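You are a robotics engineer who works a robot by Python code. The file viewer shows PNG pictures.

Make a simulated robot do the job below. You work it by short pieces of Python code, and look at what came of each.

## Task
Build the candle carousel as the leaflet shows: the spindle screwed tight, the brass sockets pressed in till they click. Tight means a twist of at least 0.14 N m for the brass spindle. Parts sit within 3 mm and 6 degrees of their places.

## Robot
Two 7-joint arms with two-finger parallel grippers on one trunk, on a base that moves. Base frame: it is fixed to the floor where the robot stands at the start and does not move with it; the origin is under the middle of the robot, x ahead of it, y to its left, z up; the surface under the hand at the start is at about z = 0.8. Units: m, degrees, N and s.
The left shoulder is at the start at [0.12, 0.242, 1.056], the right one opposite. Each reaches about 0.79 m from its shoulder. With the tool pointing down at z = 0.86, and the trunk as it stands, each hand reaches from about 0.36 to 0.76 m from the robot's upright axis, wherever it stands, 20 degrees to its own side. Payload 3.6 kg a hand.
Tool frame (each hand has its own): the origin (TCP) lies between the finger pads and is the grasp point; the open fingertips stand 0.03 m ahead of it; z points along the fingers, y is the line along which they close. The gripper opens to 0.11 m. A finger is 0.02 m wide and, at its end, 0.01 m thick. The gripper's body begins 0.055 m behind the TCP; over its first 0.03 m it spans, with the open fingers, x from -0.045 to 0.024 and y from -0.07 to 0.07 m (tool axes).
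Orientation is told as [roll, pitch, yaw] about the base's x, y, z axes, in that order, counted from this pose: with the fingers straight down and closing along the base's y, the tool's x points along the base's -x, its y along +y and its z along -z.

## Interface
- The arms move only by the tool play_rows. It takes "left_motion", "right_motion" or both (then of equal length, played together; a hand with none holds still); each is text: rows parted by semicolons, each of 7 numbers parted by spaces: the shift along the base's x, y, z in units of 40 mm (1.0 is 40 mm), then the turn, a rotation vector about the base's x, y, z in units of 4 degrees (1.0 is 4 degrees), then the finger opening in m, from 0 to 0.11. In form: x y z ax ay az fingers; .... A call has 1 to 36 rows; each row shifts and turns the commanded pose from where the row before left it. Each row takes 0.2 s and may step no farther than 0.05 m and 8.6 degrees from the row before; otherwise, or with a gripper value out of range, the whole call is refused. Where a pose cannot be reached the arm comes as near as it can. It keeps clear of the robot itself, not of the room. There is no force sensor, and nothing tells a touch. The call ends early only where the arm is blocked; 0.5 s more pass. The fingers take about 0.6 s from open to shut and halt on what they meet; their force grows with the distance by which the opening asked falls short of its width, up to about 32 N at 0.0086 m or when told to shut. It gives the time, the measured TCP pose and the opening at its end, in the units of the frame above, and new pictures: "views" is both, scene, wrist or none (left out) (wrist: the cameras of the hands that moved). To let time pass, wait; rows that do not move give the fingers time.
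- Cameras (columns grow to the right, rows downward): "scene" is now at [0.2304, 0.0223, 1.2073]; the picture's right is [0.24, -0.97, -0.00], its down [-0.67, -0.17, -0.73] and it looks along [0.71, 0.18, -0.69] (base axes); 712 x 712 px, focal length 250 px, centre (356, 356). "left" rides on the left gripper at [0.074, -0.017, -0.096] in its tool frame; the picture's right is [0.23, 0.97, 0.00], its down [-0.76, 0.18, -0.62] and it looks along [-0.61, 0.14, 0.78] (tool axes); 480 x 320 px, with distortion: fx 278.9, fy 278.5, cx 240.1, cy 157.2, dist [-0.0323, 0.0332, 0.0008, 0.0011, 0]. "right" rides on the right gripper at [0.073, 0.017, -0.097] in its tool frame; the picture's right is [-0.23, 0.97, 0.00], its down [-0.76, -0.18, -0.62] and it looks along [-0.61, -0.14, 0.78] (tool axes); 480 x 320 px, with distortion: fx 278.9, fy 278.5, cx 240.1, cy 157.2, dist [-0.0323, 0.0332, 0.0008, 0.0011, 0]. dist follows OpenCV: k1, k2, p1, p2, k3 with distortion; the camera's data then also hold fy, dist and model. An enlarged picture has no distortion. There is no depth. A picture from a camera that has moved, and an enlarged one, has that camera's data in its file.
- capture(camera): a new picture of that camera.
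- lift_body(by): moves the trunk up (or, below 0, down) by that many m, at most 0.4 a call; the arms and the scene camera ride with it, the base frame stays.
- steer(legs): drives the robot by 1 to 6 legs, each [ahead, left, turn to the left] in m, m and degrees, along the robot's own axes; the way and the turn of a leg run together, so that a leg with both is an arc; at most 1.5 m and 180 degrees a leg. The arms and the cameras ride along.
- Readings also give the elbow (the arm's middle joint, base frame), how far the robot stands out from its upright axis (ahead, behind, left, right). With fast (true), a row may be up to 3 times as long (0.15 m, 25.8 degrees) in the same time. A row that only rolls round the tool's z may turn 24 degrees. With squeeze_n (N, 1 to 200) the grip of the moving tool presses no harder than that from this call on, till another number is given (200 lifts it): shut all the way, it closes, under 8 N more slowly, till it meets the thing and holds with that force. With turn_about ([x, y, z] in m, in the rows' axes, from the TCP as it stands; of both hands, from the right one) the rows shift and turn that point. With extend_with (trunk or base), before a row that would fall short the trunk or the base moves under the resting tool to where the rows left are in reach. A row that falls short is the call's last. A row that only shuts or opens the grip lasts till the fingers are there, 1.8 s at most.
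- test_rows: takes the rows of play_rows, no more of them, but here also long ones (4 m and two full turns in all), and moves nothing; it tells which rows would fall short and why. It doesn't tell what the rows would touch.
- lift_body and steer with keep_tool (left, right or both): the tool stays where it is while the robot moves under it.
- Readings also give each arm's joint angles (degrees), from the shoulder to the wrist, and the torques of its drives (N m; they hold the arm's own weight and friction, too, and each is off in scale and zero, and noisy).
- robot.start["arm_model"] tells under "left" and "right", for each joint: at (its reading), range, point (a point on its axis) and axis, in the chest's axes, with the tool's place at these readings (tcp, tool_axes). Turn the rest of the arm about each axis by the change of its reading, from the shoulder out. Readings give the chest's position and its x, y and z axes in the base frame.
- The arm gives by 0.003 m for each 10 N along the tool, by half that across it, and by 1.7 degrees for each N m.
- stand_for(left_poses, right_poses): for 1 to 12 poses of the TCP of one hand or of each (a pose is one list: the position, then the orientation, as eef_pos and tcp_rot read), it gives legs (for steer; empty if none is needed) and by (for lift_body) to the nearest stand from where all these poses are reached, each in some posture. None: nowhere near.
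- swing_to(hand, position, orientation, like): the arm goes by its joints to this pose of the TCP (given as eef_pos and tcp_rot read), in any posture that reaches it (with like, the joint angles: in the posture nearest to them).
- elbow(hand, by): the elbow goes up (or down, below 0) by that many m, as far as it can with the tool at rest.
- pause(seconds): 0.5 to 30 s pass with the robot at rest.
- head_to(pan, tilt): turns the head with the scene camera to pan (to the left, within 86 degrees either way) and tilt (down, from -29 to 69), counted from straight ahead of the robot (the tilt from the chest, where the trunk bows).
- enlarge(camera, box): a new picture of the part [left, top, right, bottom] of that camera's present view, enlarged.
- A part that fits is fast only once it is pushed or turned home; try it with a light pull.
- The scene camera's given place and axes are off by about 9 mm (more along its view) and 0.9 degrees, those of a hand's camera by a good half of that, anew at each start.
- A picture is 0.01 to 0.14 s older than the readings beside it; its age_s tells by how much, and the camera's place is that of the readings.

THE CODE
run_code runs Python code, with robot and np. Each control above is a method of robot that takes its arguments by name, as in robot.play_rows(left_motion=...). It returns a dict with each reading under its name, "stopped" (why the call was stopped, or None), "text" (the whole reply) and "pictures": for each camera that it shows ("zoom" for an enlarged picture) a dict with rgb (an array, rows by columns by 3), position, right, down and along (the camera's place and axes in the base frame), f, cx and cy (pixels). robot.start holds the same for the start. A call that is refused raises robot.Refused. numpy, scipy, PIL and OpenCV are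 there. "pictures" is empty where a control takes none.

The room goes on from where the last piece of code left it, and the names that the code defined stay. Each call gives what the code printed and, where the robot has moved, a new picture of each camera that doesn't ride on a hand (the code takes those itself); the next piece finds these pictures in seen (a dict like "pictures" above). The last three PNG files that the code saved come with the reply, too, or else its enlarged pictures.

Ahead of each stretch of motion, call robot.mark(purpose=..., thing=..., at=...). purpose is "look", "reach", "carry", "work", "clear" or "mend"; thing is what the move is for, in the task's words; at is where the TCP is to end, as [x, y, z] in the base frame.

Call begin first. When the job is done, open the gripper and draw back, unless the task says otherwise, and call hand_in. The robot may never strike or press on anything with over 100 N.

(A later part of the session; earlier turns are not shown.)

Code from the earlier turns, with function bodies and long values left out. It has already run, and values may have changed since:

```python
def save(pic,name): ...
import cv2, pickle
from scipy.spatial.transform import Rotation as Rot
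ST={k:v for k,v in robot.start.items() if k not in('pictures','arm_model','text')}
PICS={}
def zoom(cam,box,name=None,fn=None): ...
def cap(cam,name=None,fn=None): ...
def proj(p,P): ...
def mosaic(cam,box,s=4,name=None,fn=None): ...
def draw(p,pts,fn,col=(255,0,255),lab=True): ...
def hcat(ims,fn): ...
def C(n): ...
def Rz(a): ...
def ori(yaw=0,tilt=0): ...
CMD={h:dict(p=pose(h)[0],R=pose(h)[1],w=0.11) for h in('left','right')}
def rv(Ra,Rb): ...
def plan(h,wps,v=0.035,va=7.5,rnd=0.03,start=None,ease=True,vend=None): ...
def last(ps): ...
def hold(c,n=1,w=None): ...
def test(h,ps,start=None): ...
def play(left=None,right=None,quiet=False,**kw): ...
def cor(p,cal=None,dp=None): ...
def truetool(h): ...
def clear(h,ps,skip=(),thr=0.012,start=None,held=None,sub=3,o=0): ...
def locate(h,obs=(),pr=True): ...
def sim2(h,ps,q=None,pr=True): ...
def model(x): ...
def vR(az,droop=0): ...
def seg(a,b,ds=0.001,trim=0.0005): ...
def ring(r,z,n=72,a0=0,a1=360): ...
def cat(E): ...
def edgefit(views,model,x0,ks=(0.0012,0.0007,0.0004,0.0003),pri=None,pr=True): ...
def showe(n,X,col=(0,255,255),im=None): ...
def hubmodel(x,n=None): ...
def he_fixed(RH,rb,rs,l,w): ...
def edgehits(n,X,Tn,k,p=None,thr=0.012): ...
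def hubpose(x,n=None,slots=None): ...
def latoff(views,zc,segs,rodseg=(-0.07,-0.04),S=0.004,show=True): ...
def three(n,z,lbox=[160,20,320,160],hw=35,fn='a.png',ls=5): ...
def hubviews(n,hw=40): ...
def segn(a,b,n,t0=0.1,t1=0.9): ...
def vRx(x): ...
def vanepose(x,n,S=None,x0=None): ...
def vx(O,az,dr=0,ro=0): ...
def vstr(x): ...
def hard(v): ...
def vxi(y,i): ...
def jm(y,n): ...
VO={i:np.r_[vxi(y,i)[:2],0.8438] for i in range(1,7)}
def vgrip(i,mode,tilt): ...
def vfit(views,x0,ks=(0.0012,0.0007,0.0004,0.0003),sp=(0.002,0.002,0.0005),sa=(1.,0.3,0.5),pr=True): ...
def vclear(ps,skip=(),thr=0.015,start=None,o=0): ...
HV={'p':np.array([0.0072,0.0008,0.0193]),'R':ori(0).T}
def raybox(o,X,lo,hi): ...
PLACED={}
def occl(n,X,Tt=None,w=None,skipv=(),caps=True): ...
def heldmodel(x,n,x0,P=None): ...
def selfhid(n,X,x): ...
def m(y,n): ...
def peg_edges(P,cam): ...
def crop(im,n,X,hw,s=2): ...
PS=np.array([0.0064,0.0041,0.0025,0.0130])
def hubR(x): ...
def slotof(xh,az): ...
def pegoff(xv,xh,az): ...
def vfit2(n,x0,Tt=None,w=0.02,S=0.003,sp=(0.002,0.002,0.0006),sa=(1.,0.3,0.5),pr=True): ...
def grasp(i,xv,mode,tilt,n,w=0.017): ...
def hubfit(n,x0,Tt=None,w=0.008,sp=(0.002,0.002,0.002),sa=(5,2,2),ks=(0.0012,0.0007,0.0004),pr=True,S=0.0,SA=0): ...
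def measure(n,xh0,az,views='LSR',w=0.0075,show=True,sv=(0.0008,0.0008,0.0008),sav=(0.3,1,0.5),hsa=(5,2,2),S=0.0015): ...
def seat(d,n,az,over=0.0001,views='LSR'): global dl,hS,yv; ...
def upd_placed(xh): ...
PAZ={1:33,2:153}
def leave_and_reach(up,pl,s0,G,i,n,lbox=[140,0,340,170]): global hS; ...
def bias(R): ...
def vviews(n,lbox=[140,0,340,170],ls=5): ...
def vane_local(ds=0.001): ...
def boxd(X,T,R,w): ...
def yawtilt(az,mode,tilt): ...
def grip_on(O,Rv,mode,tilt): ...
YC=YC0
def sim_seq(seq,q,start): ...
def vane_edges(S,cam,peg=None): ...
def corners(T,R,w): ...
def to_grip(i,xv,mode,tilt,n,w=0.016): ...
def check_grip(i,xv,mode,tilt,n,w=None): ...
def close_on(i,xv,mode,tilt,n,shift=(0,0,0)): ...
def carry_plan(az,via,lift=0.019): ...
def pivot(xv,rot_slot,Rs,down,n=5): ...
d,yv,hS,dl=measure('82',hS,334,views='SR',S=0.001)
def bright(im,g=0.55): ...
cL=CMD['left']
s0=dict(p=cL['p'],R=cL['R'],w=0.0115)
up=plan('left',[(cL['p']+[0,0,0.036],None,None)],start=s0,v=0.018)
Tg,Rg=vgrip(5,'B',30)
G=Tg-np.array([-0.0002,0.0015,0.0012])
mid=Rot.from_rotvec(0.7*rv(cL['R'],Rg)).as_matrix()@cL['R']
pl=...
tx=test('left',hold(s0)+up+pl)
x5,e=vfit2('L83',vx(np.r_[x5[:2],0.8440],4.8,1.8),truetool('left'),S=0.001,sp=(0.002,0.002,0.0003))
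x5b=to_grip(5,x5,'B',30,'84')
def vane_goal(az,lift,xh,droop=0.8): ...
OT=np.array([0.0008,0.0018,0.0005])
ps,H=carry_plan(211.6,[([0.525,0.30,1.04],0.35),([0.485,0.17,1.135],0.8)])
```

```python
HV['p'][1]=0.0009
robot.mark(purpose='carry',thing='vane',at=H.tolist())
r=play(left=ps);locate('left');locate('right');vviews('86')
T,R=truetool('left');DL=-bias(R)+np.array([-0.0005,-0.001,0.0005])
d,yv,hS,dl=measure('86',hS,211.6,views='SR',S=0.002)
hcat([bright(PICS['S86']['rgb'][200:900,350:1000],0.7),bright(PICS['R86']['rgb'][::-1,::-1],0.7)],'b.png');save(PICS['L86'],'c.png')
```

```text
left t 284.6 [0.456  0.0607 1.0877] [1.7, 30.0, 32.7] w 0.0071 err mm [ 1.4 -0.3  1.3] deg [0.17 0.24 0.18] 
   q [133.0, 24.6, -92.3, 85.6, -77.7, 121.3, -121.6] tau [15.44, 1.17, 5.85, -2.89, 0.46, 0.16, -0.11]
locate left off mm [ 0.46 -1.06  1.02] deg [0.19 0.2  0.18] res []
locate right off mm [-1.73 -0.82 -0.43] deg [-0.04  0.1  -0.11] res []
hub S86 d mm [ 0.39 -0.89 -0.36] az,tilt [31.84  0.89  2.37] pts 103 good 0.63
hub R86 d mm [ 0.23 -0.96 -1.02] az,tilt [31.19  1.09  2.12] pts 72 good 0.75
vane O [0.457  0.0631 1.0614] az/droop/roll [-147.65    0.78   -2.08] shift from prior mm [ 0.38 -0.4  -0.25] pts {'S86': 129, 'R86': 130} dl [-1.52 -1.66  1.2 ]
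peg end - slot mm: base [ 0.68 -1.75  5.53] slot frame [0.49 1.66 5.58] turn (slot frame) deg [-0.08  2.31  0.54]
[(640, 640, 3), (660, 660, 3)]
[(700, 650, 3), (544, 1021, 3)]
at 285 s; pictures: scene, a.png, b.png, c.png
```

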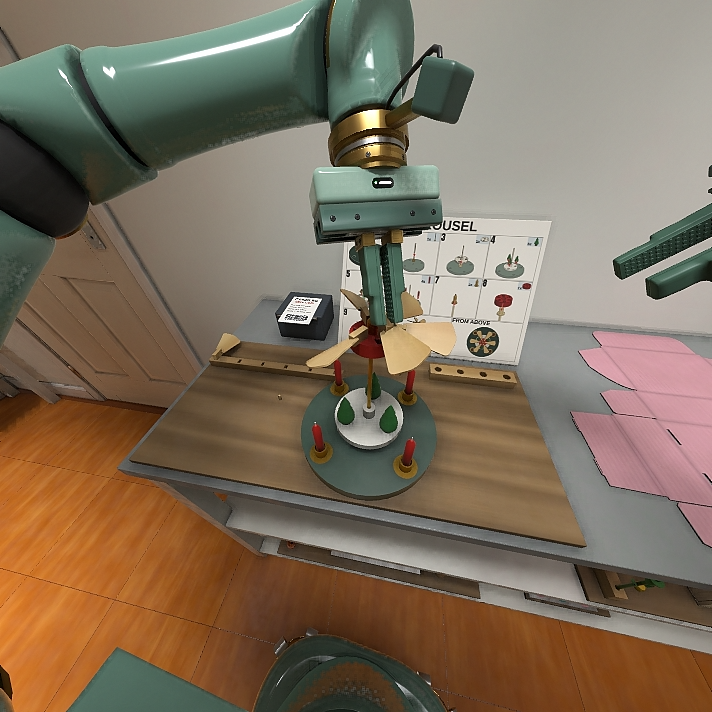

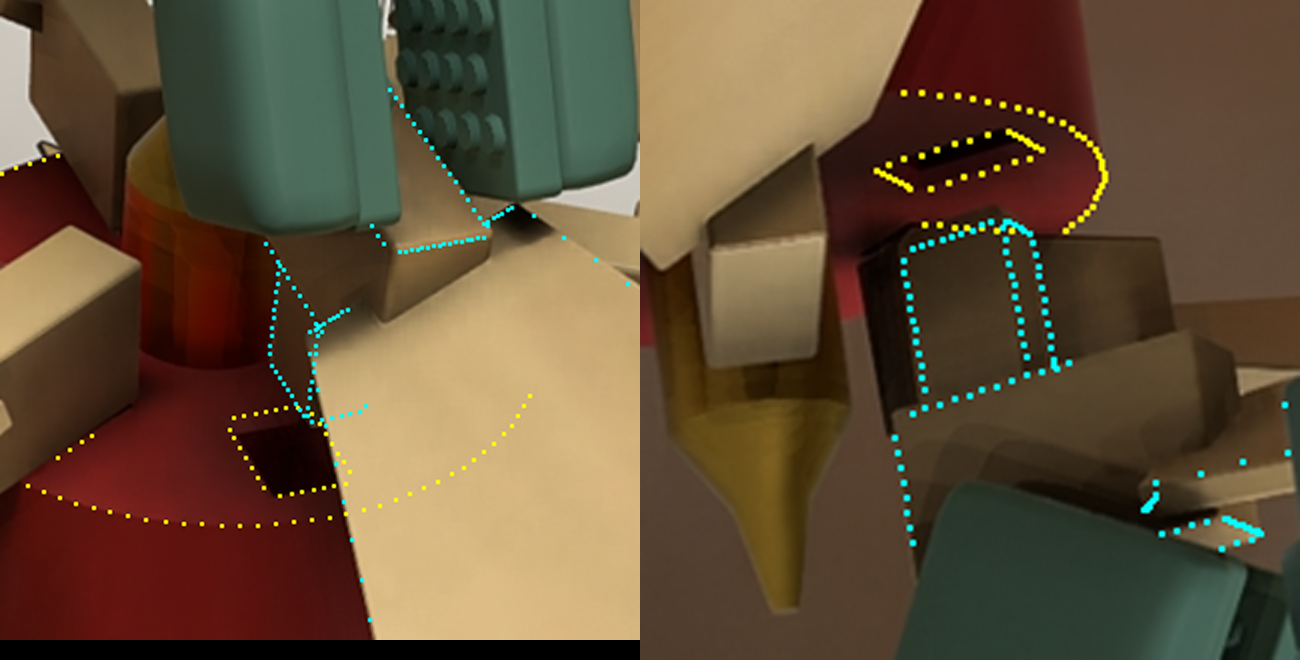

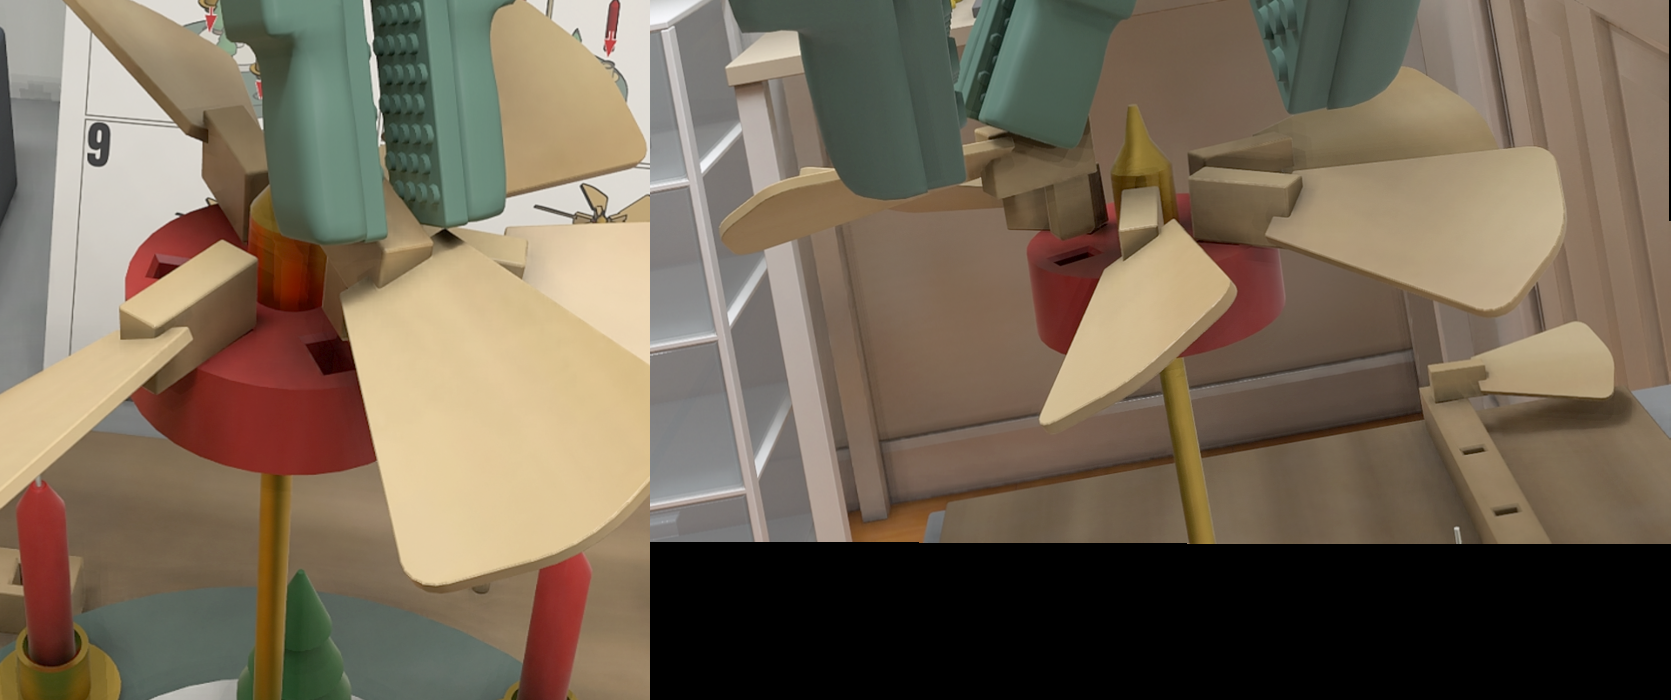

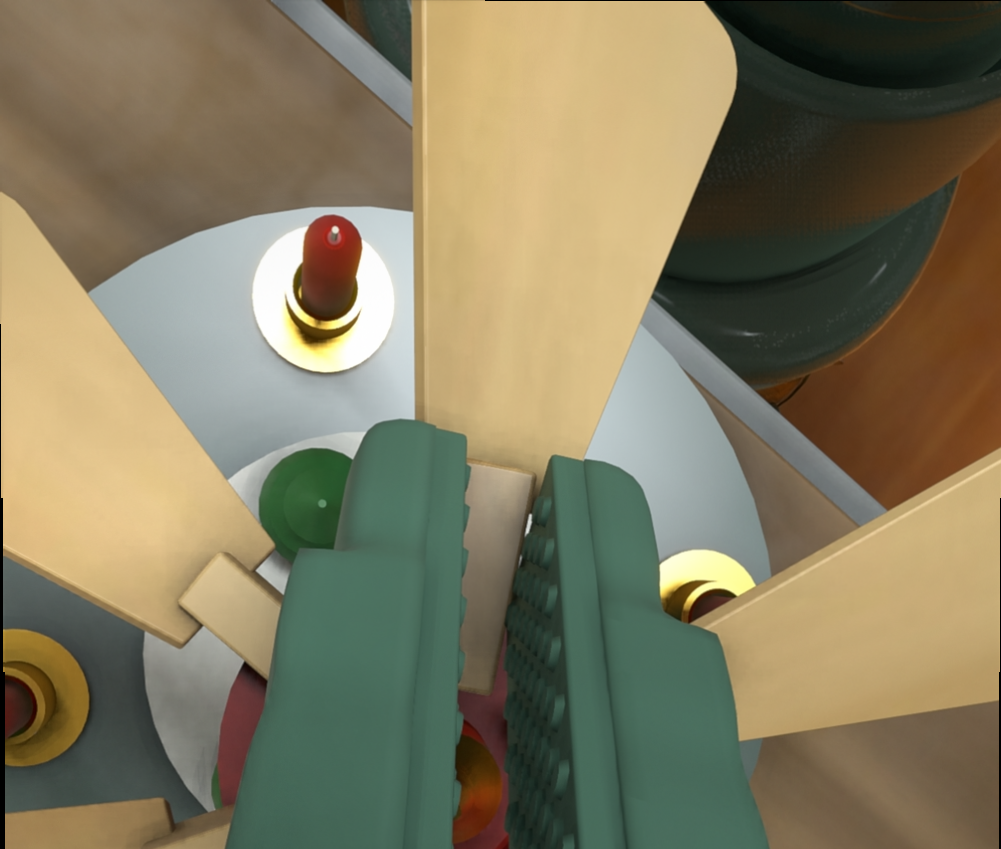

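```python
def enter(d,depth,n,az,views='SR',shift=None,gap=None):
    global hS,yv,dl
    T,R=truetool('left');HV['p']=R.T@(yv[:3]+dl-T)
    p0=CMD['left']['p'];p1=p0-[d[0],d[1],0];S_,Rs=slotof(hS,az);ax=vRx(yv)[:,2];ax=ax/ax[2]
    wp=[(p1-[0,0,max(0.0008,d[2]-0.003)],None,None),(p1-[0,0,d[2]],None,None),(p1-[0,0,d[2]]-ax*depth,None,None)] if d[2]>0.002 else [(p1-ax*(depth+d[2]),None,None)]
    ps=plan('left',wp,v=0.003,rnd=0.0008)
    robot.mark(purpose='carry',thing='vane',at=ps[-1][0].tolist())
    r=play(left=ps);locate('left');locate('right');vviews(n)
    d,yv,hS,dl=measure(n,hS,az,S=0.001,views=views)
    hcat([bright(PICS['S'+n]['rgb'][200:900,350:1000],0.7),bright(PICS['R'+n]['rgb'][::-1,::-1],0.7)],'b.png');return d
d=enter(d,0.006,'87',211.6)
```

```text
left t 286.2 [0.4541 0.0621 1.075 ] [1.7, 30.0, 32.8] w 0.0071 err mm [ 0.3 -0.9  0.1] deg [0.17 0.24 0.28] 
   q [133.3, 25.4, -93.7, 87.6, -76.2, 118.7, -120.6] tau [14.76, 1.2, 6.2, -2.32, 0.52, 0.06, -0.02]
locate left off mm [-0.47 -1.24  0.2 ] deg [0.18 0.22 0.33] res []
locate right off mm [-1.65 -0.81 -0.41] deg [-0.03  0.07 -0.15] res []
hub S87 d mm [-0.08 -0.97 -0.47] az,tilt [33.03  1.27  1.89] pts 106 good 0.5
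hub R87 d mm [ 0.09 -1.12 -1.11] az,tilt [31.71  1.57  1.75] pts 74 good 0.69
vane O [0.4557 0.0646 1.0506] az/droop/roll [-147.68    1.38   -2.18] shift from prior mm [ 0.42 -0.26  1.49] pts {'S87': 86, 'R87': 95} dl [-1.52 -1.66  1.2 ]
peg end - slot mm: base [-0.1   0.38 -5.07] slot frame [-0.2  -0.19 -5.08] turn (slot frame) deg [-0.08  2.3  -0.7 ]
[(640, 640, 3), (660, 660, 3)]
[(700, 650, 3), (544, 1021, 3)]
at 286 s; pictures: scene, a.png, b.png
```

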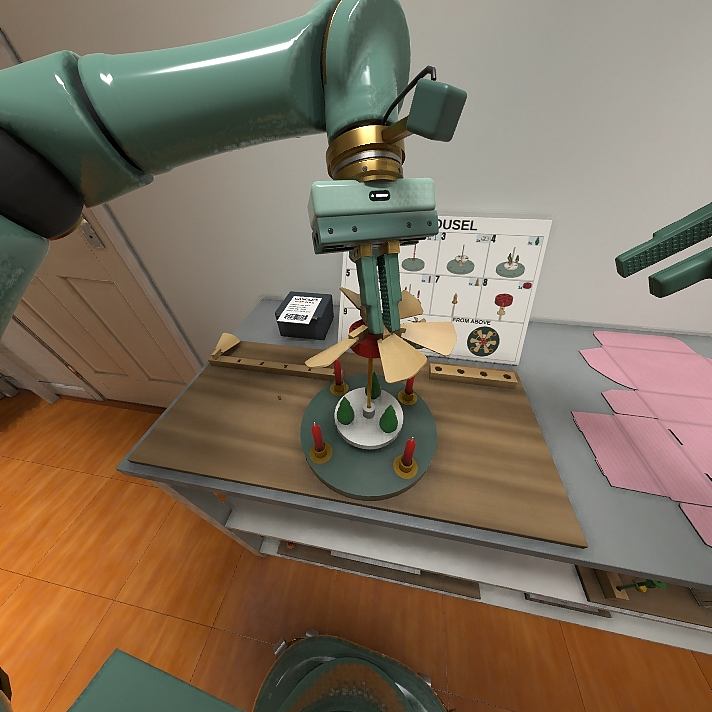

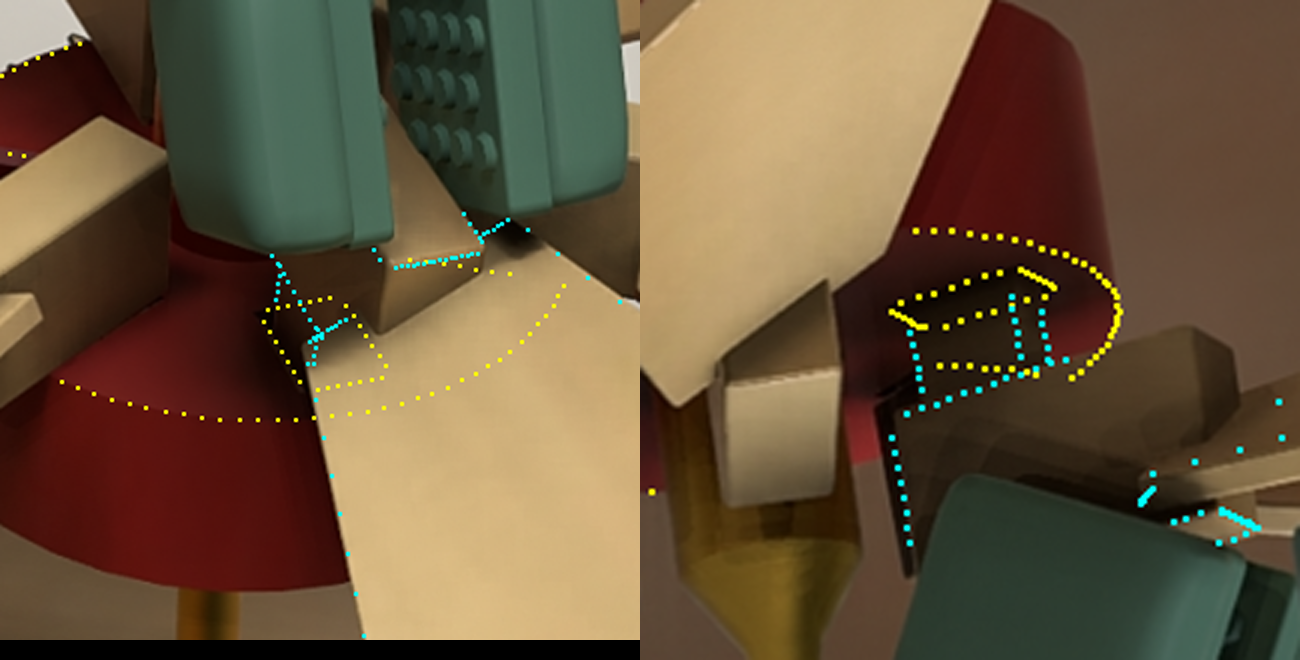

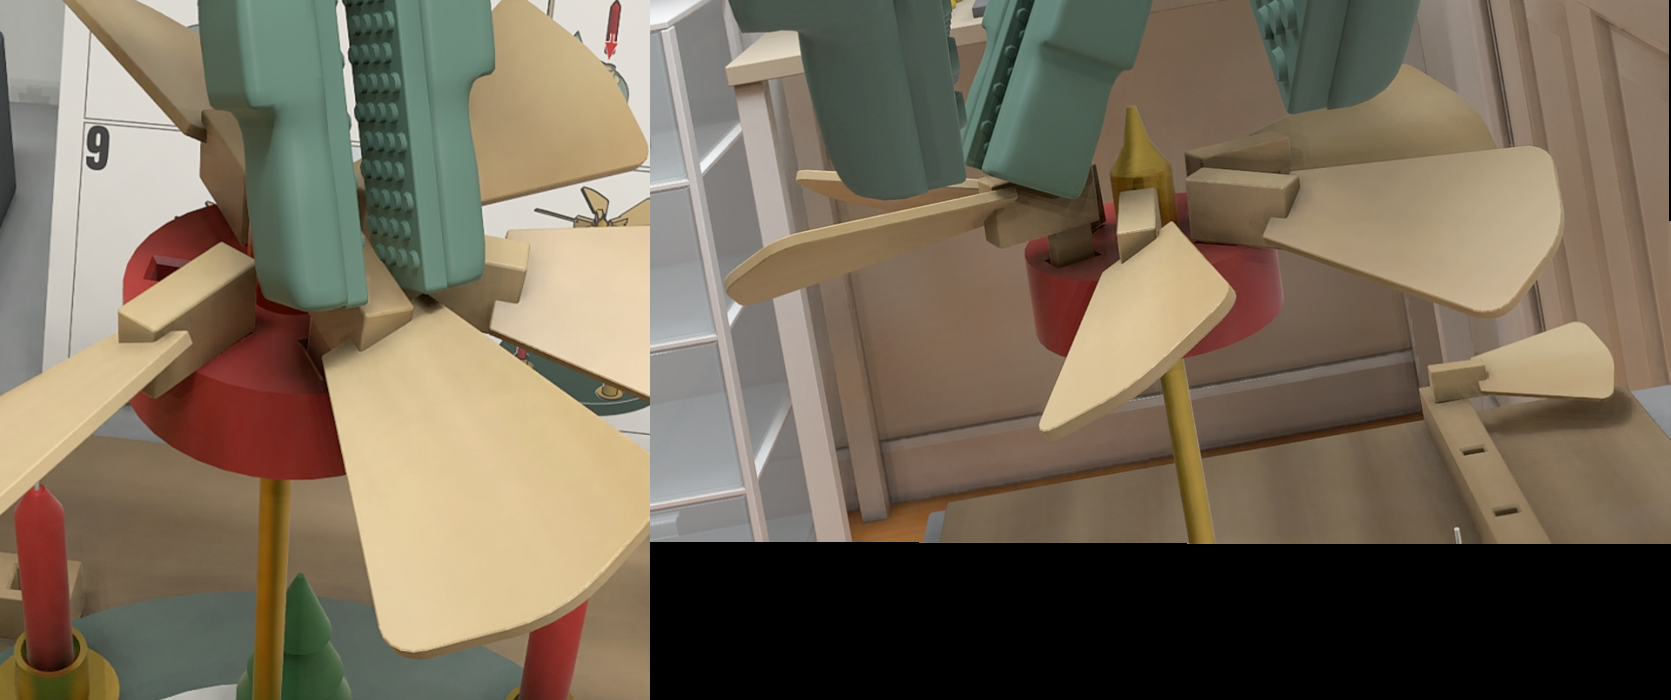

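```python
d0=np.array([0,0,d[2]])
d=enter(d0,0.0134,'88',212)
S_,Rs=slotof(hS,212)
u,v=proj(cor(cap('scene')),S_+[0,0,0.004]);a=zoom('scene',[u-20,v-20,u+20,v+20]);u,v=proj(cor(cap('right')),S_+[0,0,0.006]);b=zoom('right',[u-24,v-16,u+24,v+16])
hcat([bright(a['rgb']),bright(cv2.resize(b['rgb'][::-1,::-1],None,fx=2,fy=2))],'c.png')
```

```text
left t 287.4 [0.4555 0.0643 1.0681] [1.7, 30.0, 32.8] w 0.0071 err mm [1.7 0.9 1.5] deg [0.17 0.24 0.28] 
   q [132.4, 26.0, -93.7, 88.6, -76.4, 117.6, -120.0] tau [13.53, 0.59, 4.86, -2.41, -0.01, -0.14, -0.1]
locate left off mm [-0.19  0.49  0.49] deg [0.14 0.15 0.3 ] res []
locate right off mm [-1.99 -0.76 -0.21] deg [-0.03  0.06 -0.15] res []
hub S88 d mm [-0.02 -0.36 -0.38] az,tilt [30.4   2.24  0.73] pts 84 good 0.7
hub R88 d mm [-0.98 -0.39 -0.44] az,tilt [32.17  2.34  0.17] pts 68 good 0.28
vane O [0.4562 0.0667 1.0415] az/droop/roll [-148.05   -0.7    -0.84] shift from prior mm [ 0.17 -0.03 -1.  ] pts {'S88': 55, 'R88': 58} dl [-1.52 -1.66  1.2 ]
peg end - slot mm: base [  0.27   0.05 -13.52] slot frame [ -0.14   0.63 -13.5 ] turn (slot frame) deg [ 1.46 -1.24  1.54]
[(640, 640, 3), (660, 660, 3)]
[(700, 650, 3), (544, 1021, 3)]
[(712, 712, 3), (640, 960, 3)]
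at 287 s; pictures: scene, a.png, b.png, c.png
```

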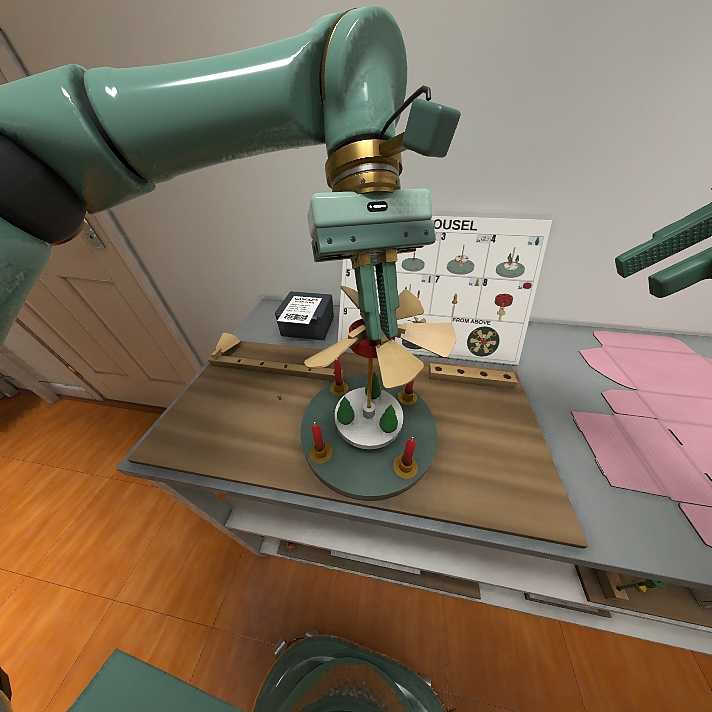

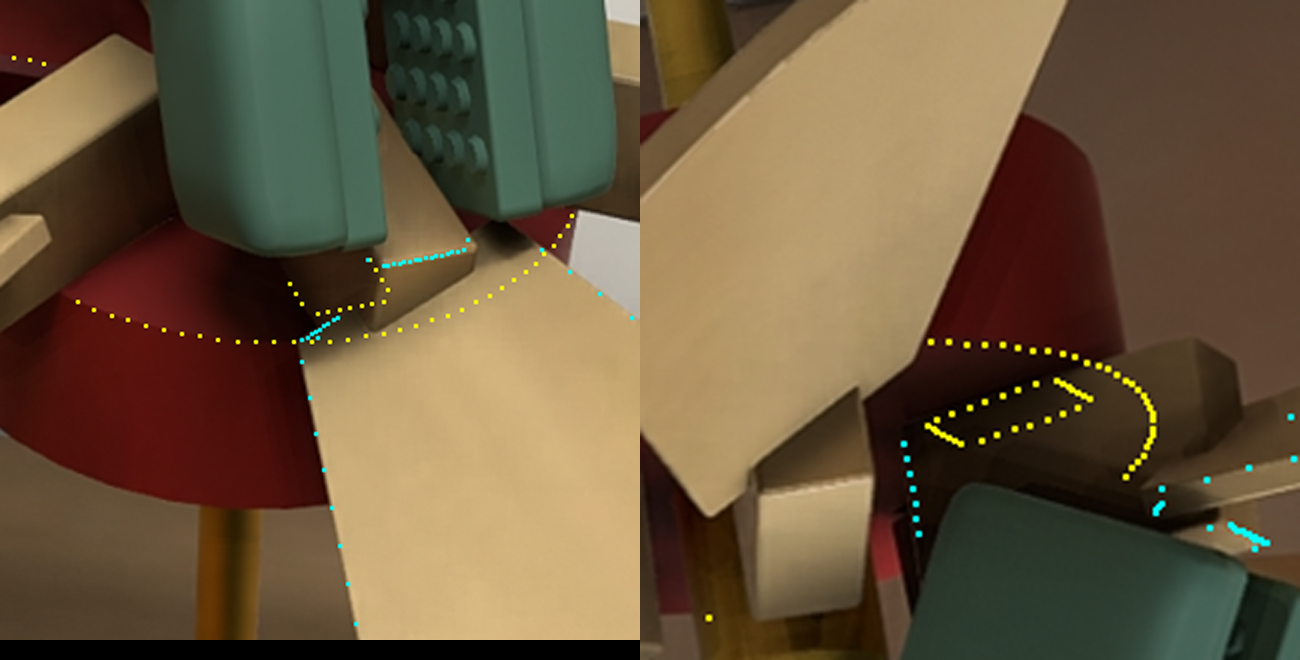

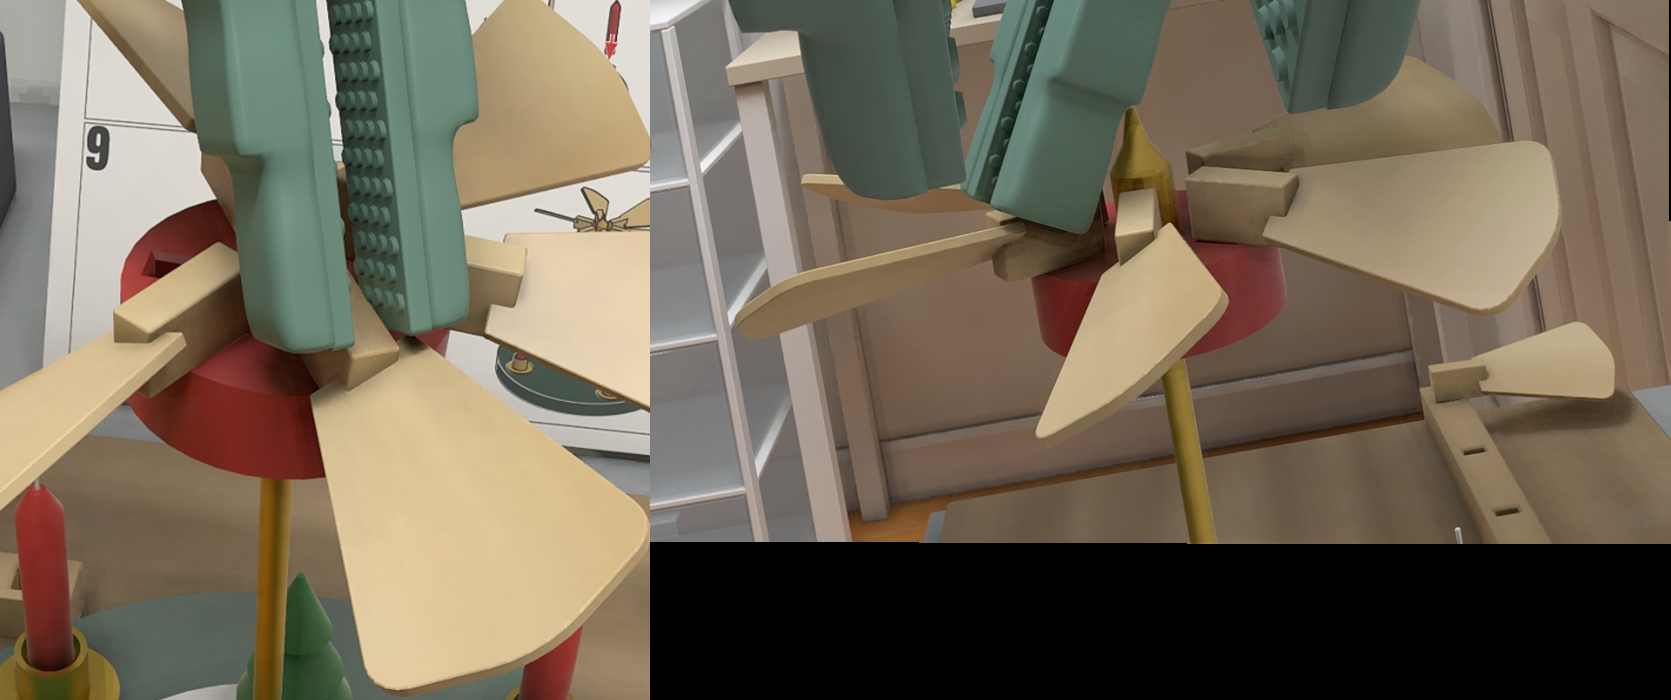

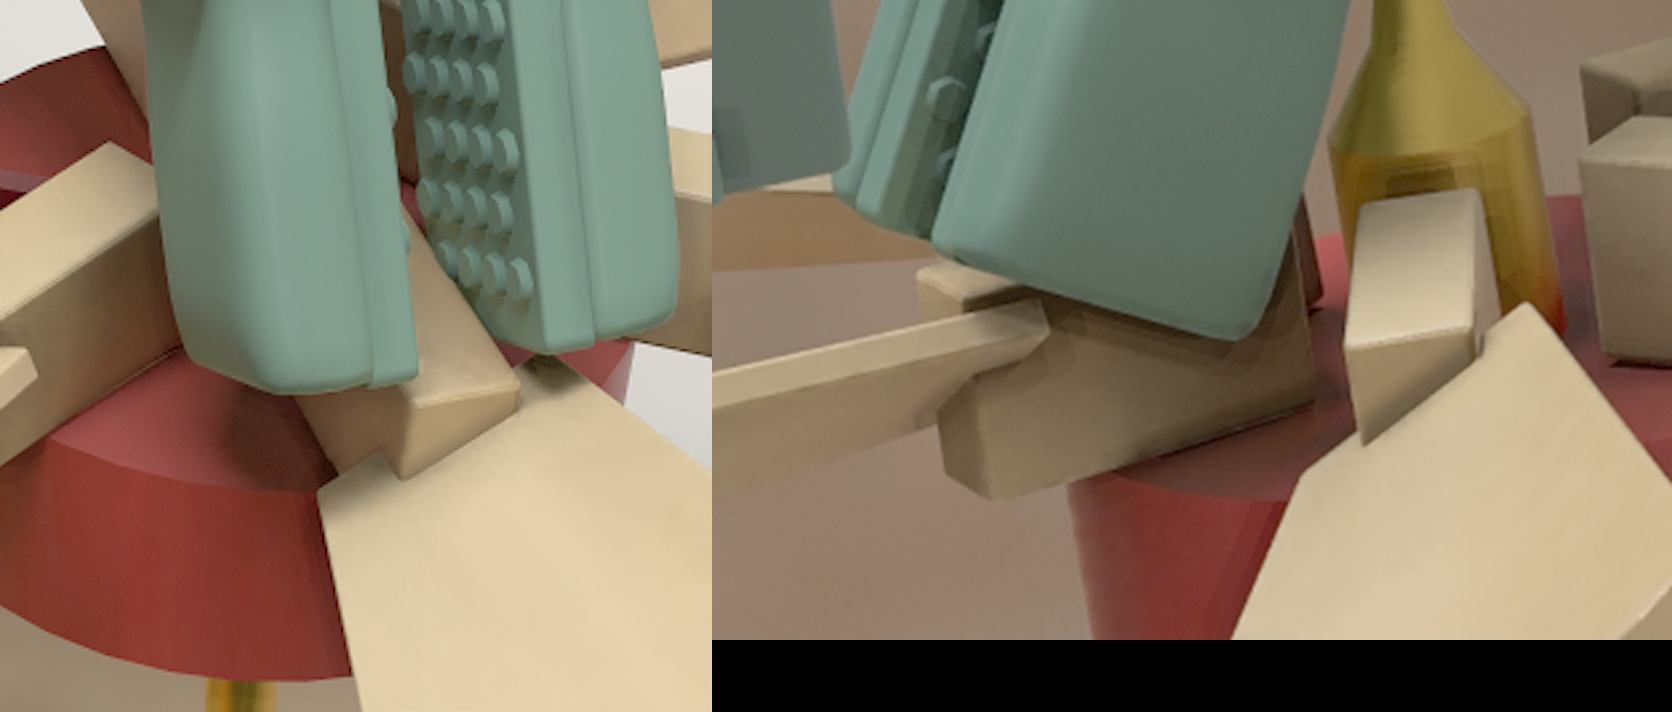

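```python
PAZ[5]=211;PLACED[5]=yv.copy();upd_placed(hS)
cL=CMD['left'];s0=dict(p=cL['p'],R=cL['R'],w=0.0115)
up=plan('left',[(cL['p']+[0,0,0.036],None,None)],start=s0,v=0.018)
Tg,Rg=vgrip(6,'A',30);G=Tg-np.array([0.0005,0.001,0.0006])
def slerp(Ra,Rb,f): return Rot.from_rotvec(f*rv(Ra,Rb)).as_matrix()@Ra
pl=plan('left',[(np.r_[0.48,0.20,1.11],ori(28,0),0.02),(np.r_[0.52,0.38,1.04],ori(14,24),None),(G+[0,0,0.07],Rg,None),(G+[0,0,0.016],None,None)],start=last(up),rnd=0.04,v=0.035,va=8)
clear('left',up+pl,start=s0,thr=0.03,o=OT*0.5);q6=sim2('left',up+pl)
S_,Rs=slotof(hS,91);Tp_,Rp_=grip_on(S_+Rs@[-PS[0],0,0.0139],vR(91,-0.5),'A',30)
p2=plan('left',[(Tg,None,None),(Tg+[0,0,0.07],None,0.008),(np.r_[0.52,0.34,1.08],Rz(35)@Rg,None),(np.r_[0.48,0.18,1.135],Rz(75)@Rg,None),(Tp_+[0,0,0.06],Rp_,None),(Tp_,None,None)],start=last(pl))
sim2('left',p2,q6)
allp=(hold(s0)+up+pl);print(len(allp),test('left',allp))
co=allp[::2]+[allp[-1]]+p2[::2]+[p2[-1]];print(len(co),test('left',co))
```

```text
clearance left 21 rows: {'rod-tip': (np.float64(20.1), 0), 'rod-fing': (np.float64(28.7), 0), 'cap-tip': (np.float64(10.0), 0), 'cap-fing': (np.float64(9.1), 0), 'hub-tip': (np.float64(9.2), 0), 'p1-tip': (np.float64(27.0), 0), 'p1-fing': (np.float64(26.4), 0), 'p2-tip': (np.float64(4.1), 0), 'p2-fing': (np.float64(16.9), 0), 'p3-tip': (np.float64(3.6), 0), 'p3-fing': (np.float64(17.3), 0), 'p4-tip': (np.float64(18.5), 0), 'p4-fing': (np.float64(20.1), 0), 'p5-tip': (np.float64(1.3), 0), 'p5-fing': (np.float64(17.8), 0), 'v6-tip': (np.float64(10.2), 20), 'rack-tip': (np.float64(24.4), 20)}
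pred q [ 136.   81. -123.  113. -126.   74. -160.] min margin 7 elbow [0.19 0.55 1.08] arm clearance {}
pred q [ 144.    9. -103.   90. -123.  151.  -78.] min margin 8 elbow [0.37 0.26 1.24] arm clearance {}
22 every row is in reach
23 every row is in reach
at 287 s; pictures: scene
```

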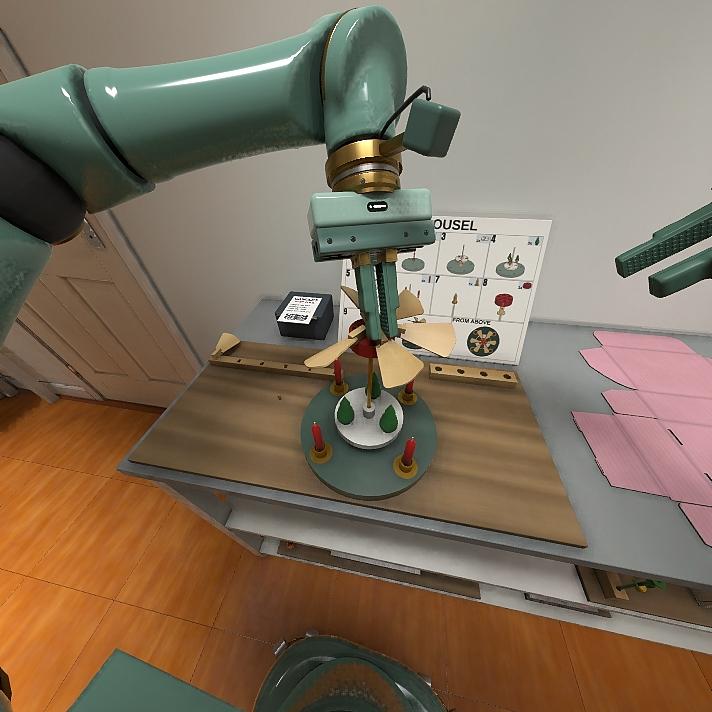

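```python
x6=leave_and_reach(up,pl,s0,G,6,'89')
```

```text
left t 292.9 [0.5416 0.4341 0.8824] [0.3, -27.9, 5.0] w 0.0192 err mm [ 0.9  1.2 -0.9] deg [0.26 0.12 0.34] 
   q [134.3, 81.2, -121.5, 113.1, -126.5, 74.1, -159.7] tau [9.71, -5.16, 7.15, -0.84, -0.16, -0.43, -0.09]
locate left off mm [ 1.15  0.36 -1.88] deg [0.21 0.15 0.33] res []
locate right off mm [-1.84 -0.6  -0.25] deg [-0.04  0.06 -0.15] res []
hub S89 d mm [-0.09 -0.29 -0.49] az,tilt [30.26  2.2   0.87] pts 57 good 0.95
L89 O [0.5403 0.4359 0.8425] az/droop/roll [4.29 0.98 0.24] shift [ 0.46  1.36 -1.34] peak 2.52
at 293 s; pictures: scene, a.png, b.png, c.png
```

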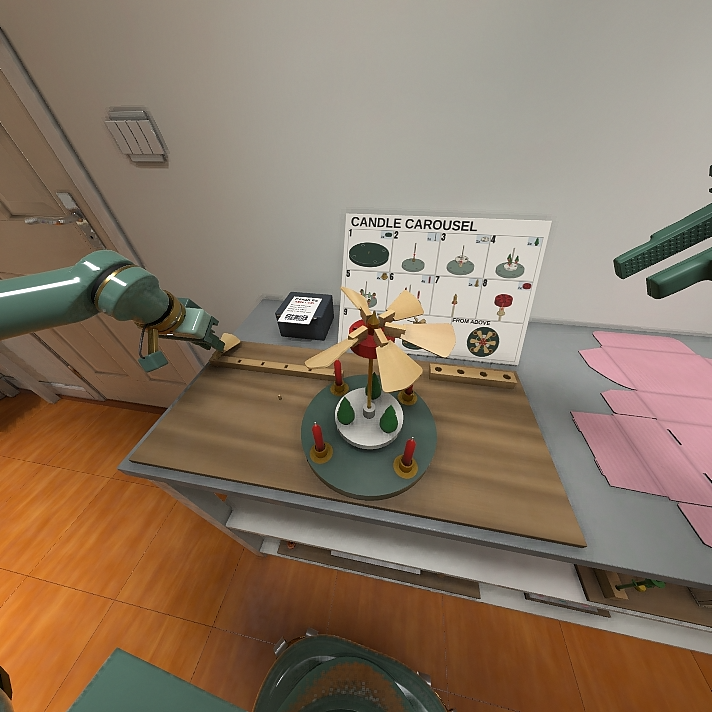

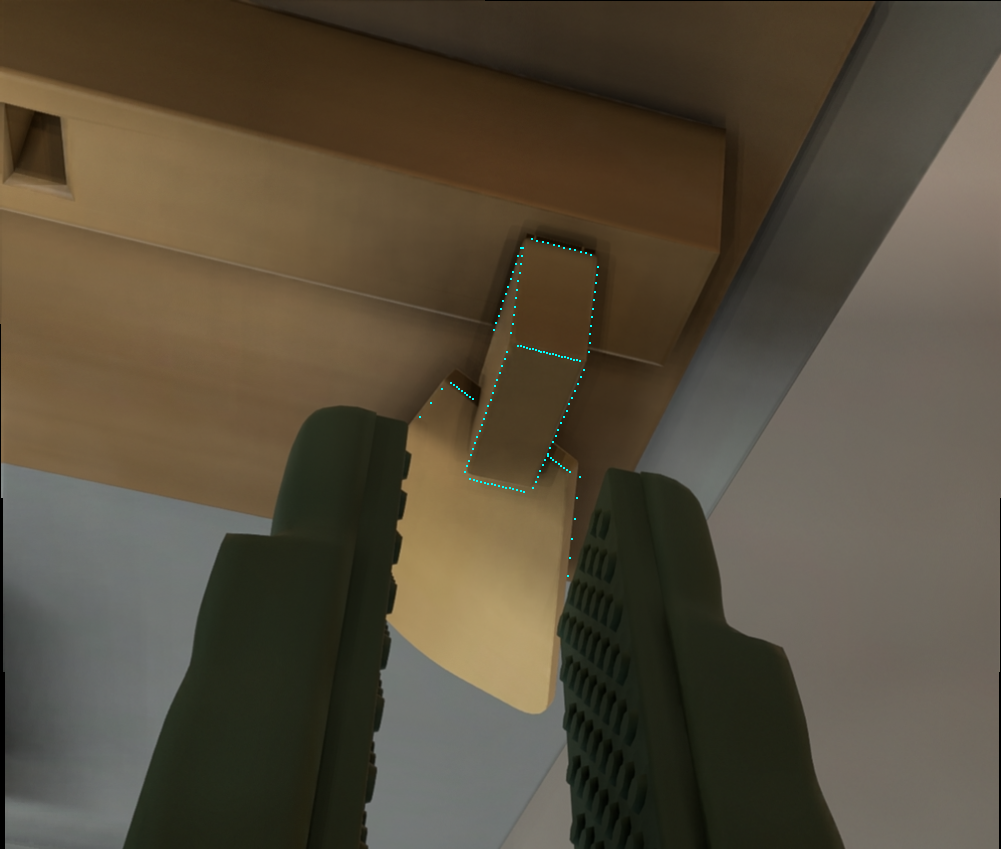

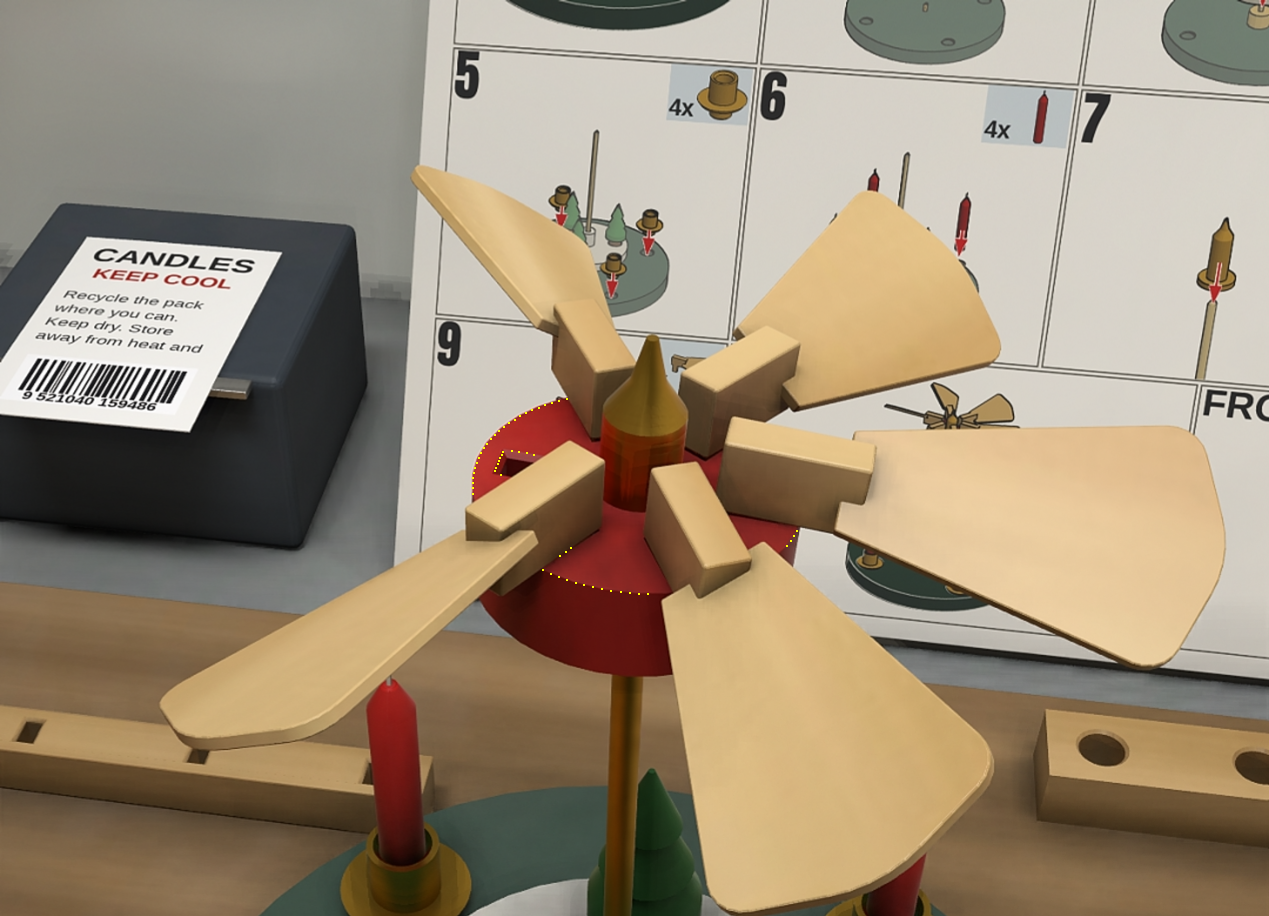

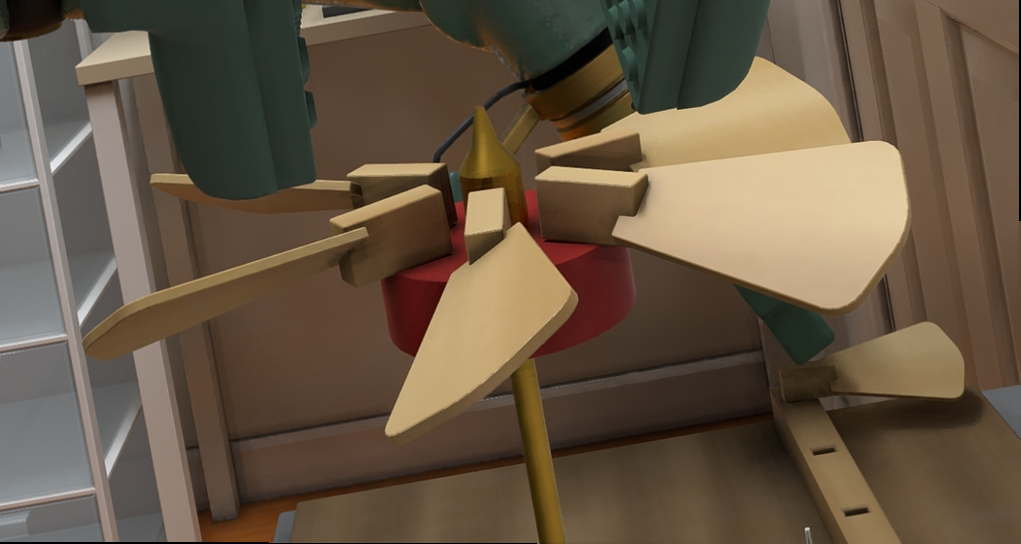

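```python
Tt=truetool('left');T,R=Tt;w=ST['left_width']
u,v=proj(cor(cap('scene')),VO[6]);mosaic('scene',[u-25,v-32,u+25,v+18],14,'S89b')
u,v=proj(cor(cap('right')),VO[6]+[0.015,0,0.01]);mosaic('right',[u-16,v-11,u+16,v+10],15,'R89b')
xs6,e=vfit2('S89b',vx(VO[6],4.8,1.8),None,S=0.001,sp=(0.001,0.001,0.0002));dl6=x6[:3]-xs6[:3];print(dl6*1000)
imS=showe('S89b',e,im=draw(C('S89b'),corners(T-dl6,R,w),'a.png'))
xr6,e=vfit2('R89b',xs6,None,S=0.002,sp=(0.001,0.0003,0.001));To=T-dl6+xr6[:3]-xs6[:3]
cs=corners(To,R,w);cs.update({'o%d'%a:To+R@[a*0.01,-w/2-0.009+YC,0.03] for a in(1,-1)});cs.update({'u%d'%a:To+R@[a*0.01,-w/2-0.009+YC,0.01] for a in(1,-1)})
imR=showe('R89b',e,im=draw(C('R89b'),cs,'b.png'));hcat([imS,cv2.resize(imR,None,fx=2,fy=2)],'a.png')
```

```text
S89b O [0.54   0.4348 0.8438] az/droop/roll [4.84 2.31 0.25] shift [0.15 0.23 0.02] peak 1.2
[ 0.3098  1.1378 -1.3545]
R89b O [0.5409 0.4333 0.8437] az/droop/roll [5.02 1.97 0.66] shift [ 0.95 -1.51 -0.15] peak 1.46
[(712, 712, 3), (640, 960, 3)]
at 293 s; pictures: b.png, a.png
```

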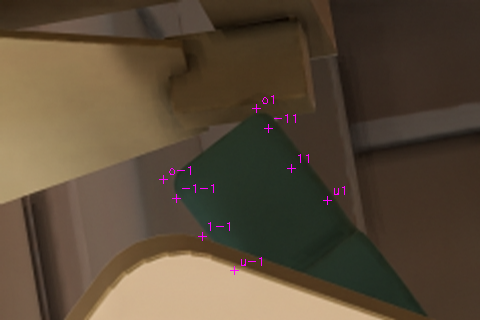

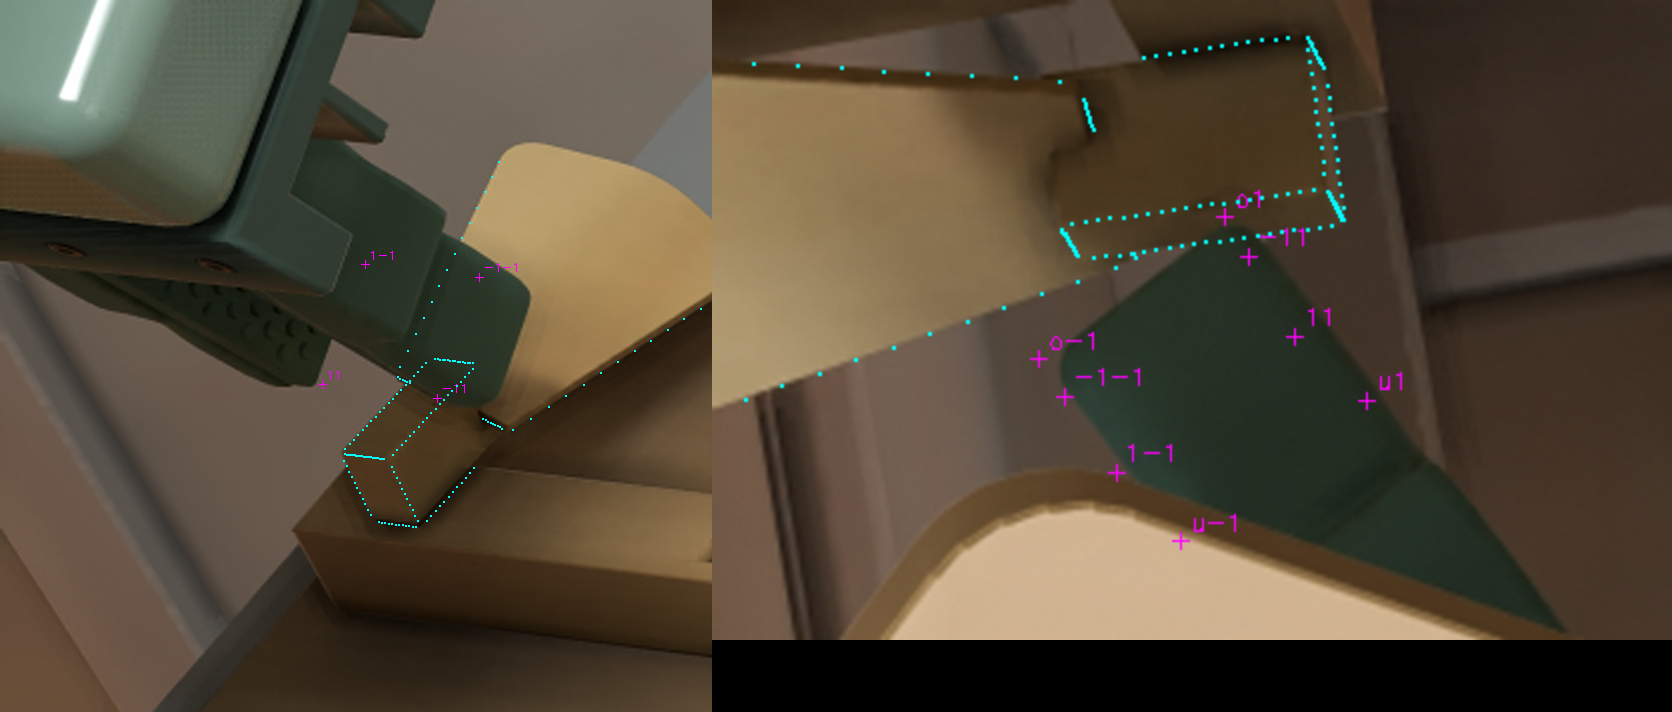

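```python
x6[0]+=0.0004
x6b=to_grip(6,x6,'A',30,'90')
```

```text
move [  0.1261   1.9968 -14.8479] [-0.1911 -0.3486 -0.3276]
left t 293.7 [0.5399 0.4358 0.8697] [0.2, -28.2, 5.0] w 0.0161 err mm [-0.9  0.9  1.2] deg [0.18 0.02 0.29] 
   q [132.3, 81.7, -122.0, 113.5, -127.7, 71.4, -157.9] tau [9.4, -4.02, 7.03, 0.08, -0.31, -0.55, 0.0]
locate left off mm [-0.88  0.5   0.84] deg [0.14 0.01 0.33] res []
L90 O [0.5415 0.4367 0.8429] az/droop/roll [4.44 0.98 0.01] shift [0.8  0.83 0.39] peak 2.14
pad corners in vane frame mm {'11': array([ 3.8,  7.7, -4.5]), '1-1': array([21.1,  7.8,  5.5]), '-11': array([ 3.9, -8.4, -4.6]), '-1-1': array([21.2, -8.3,  5.4])}
[(712, 712, 3), (1025, 964, 3)]
at 294 s; pictures: scene, a.png, b.png
```

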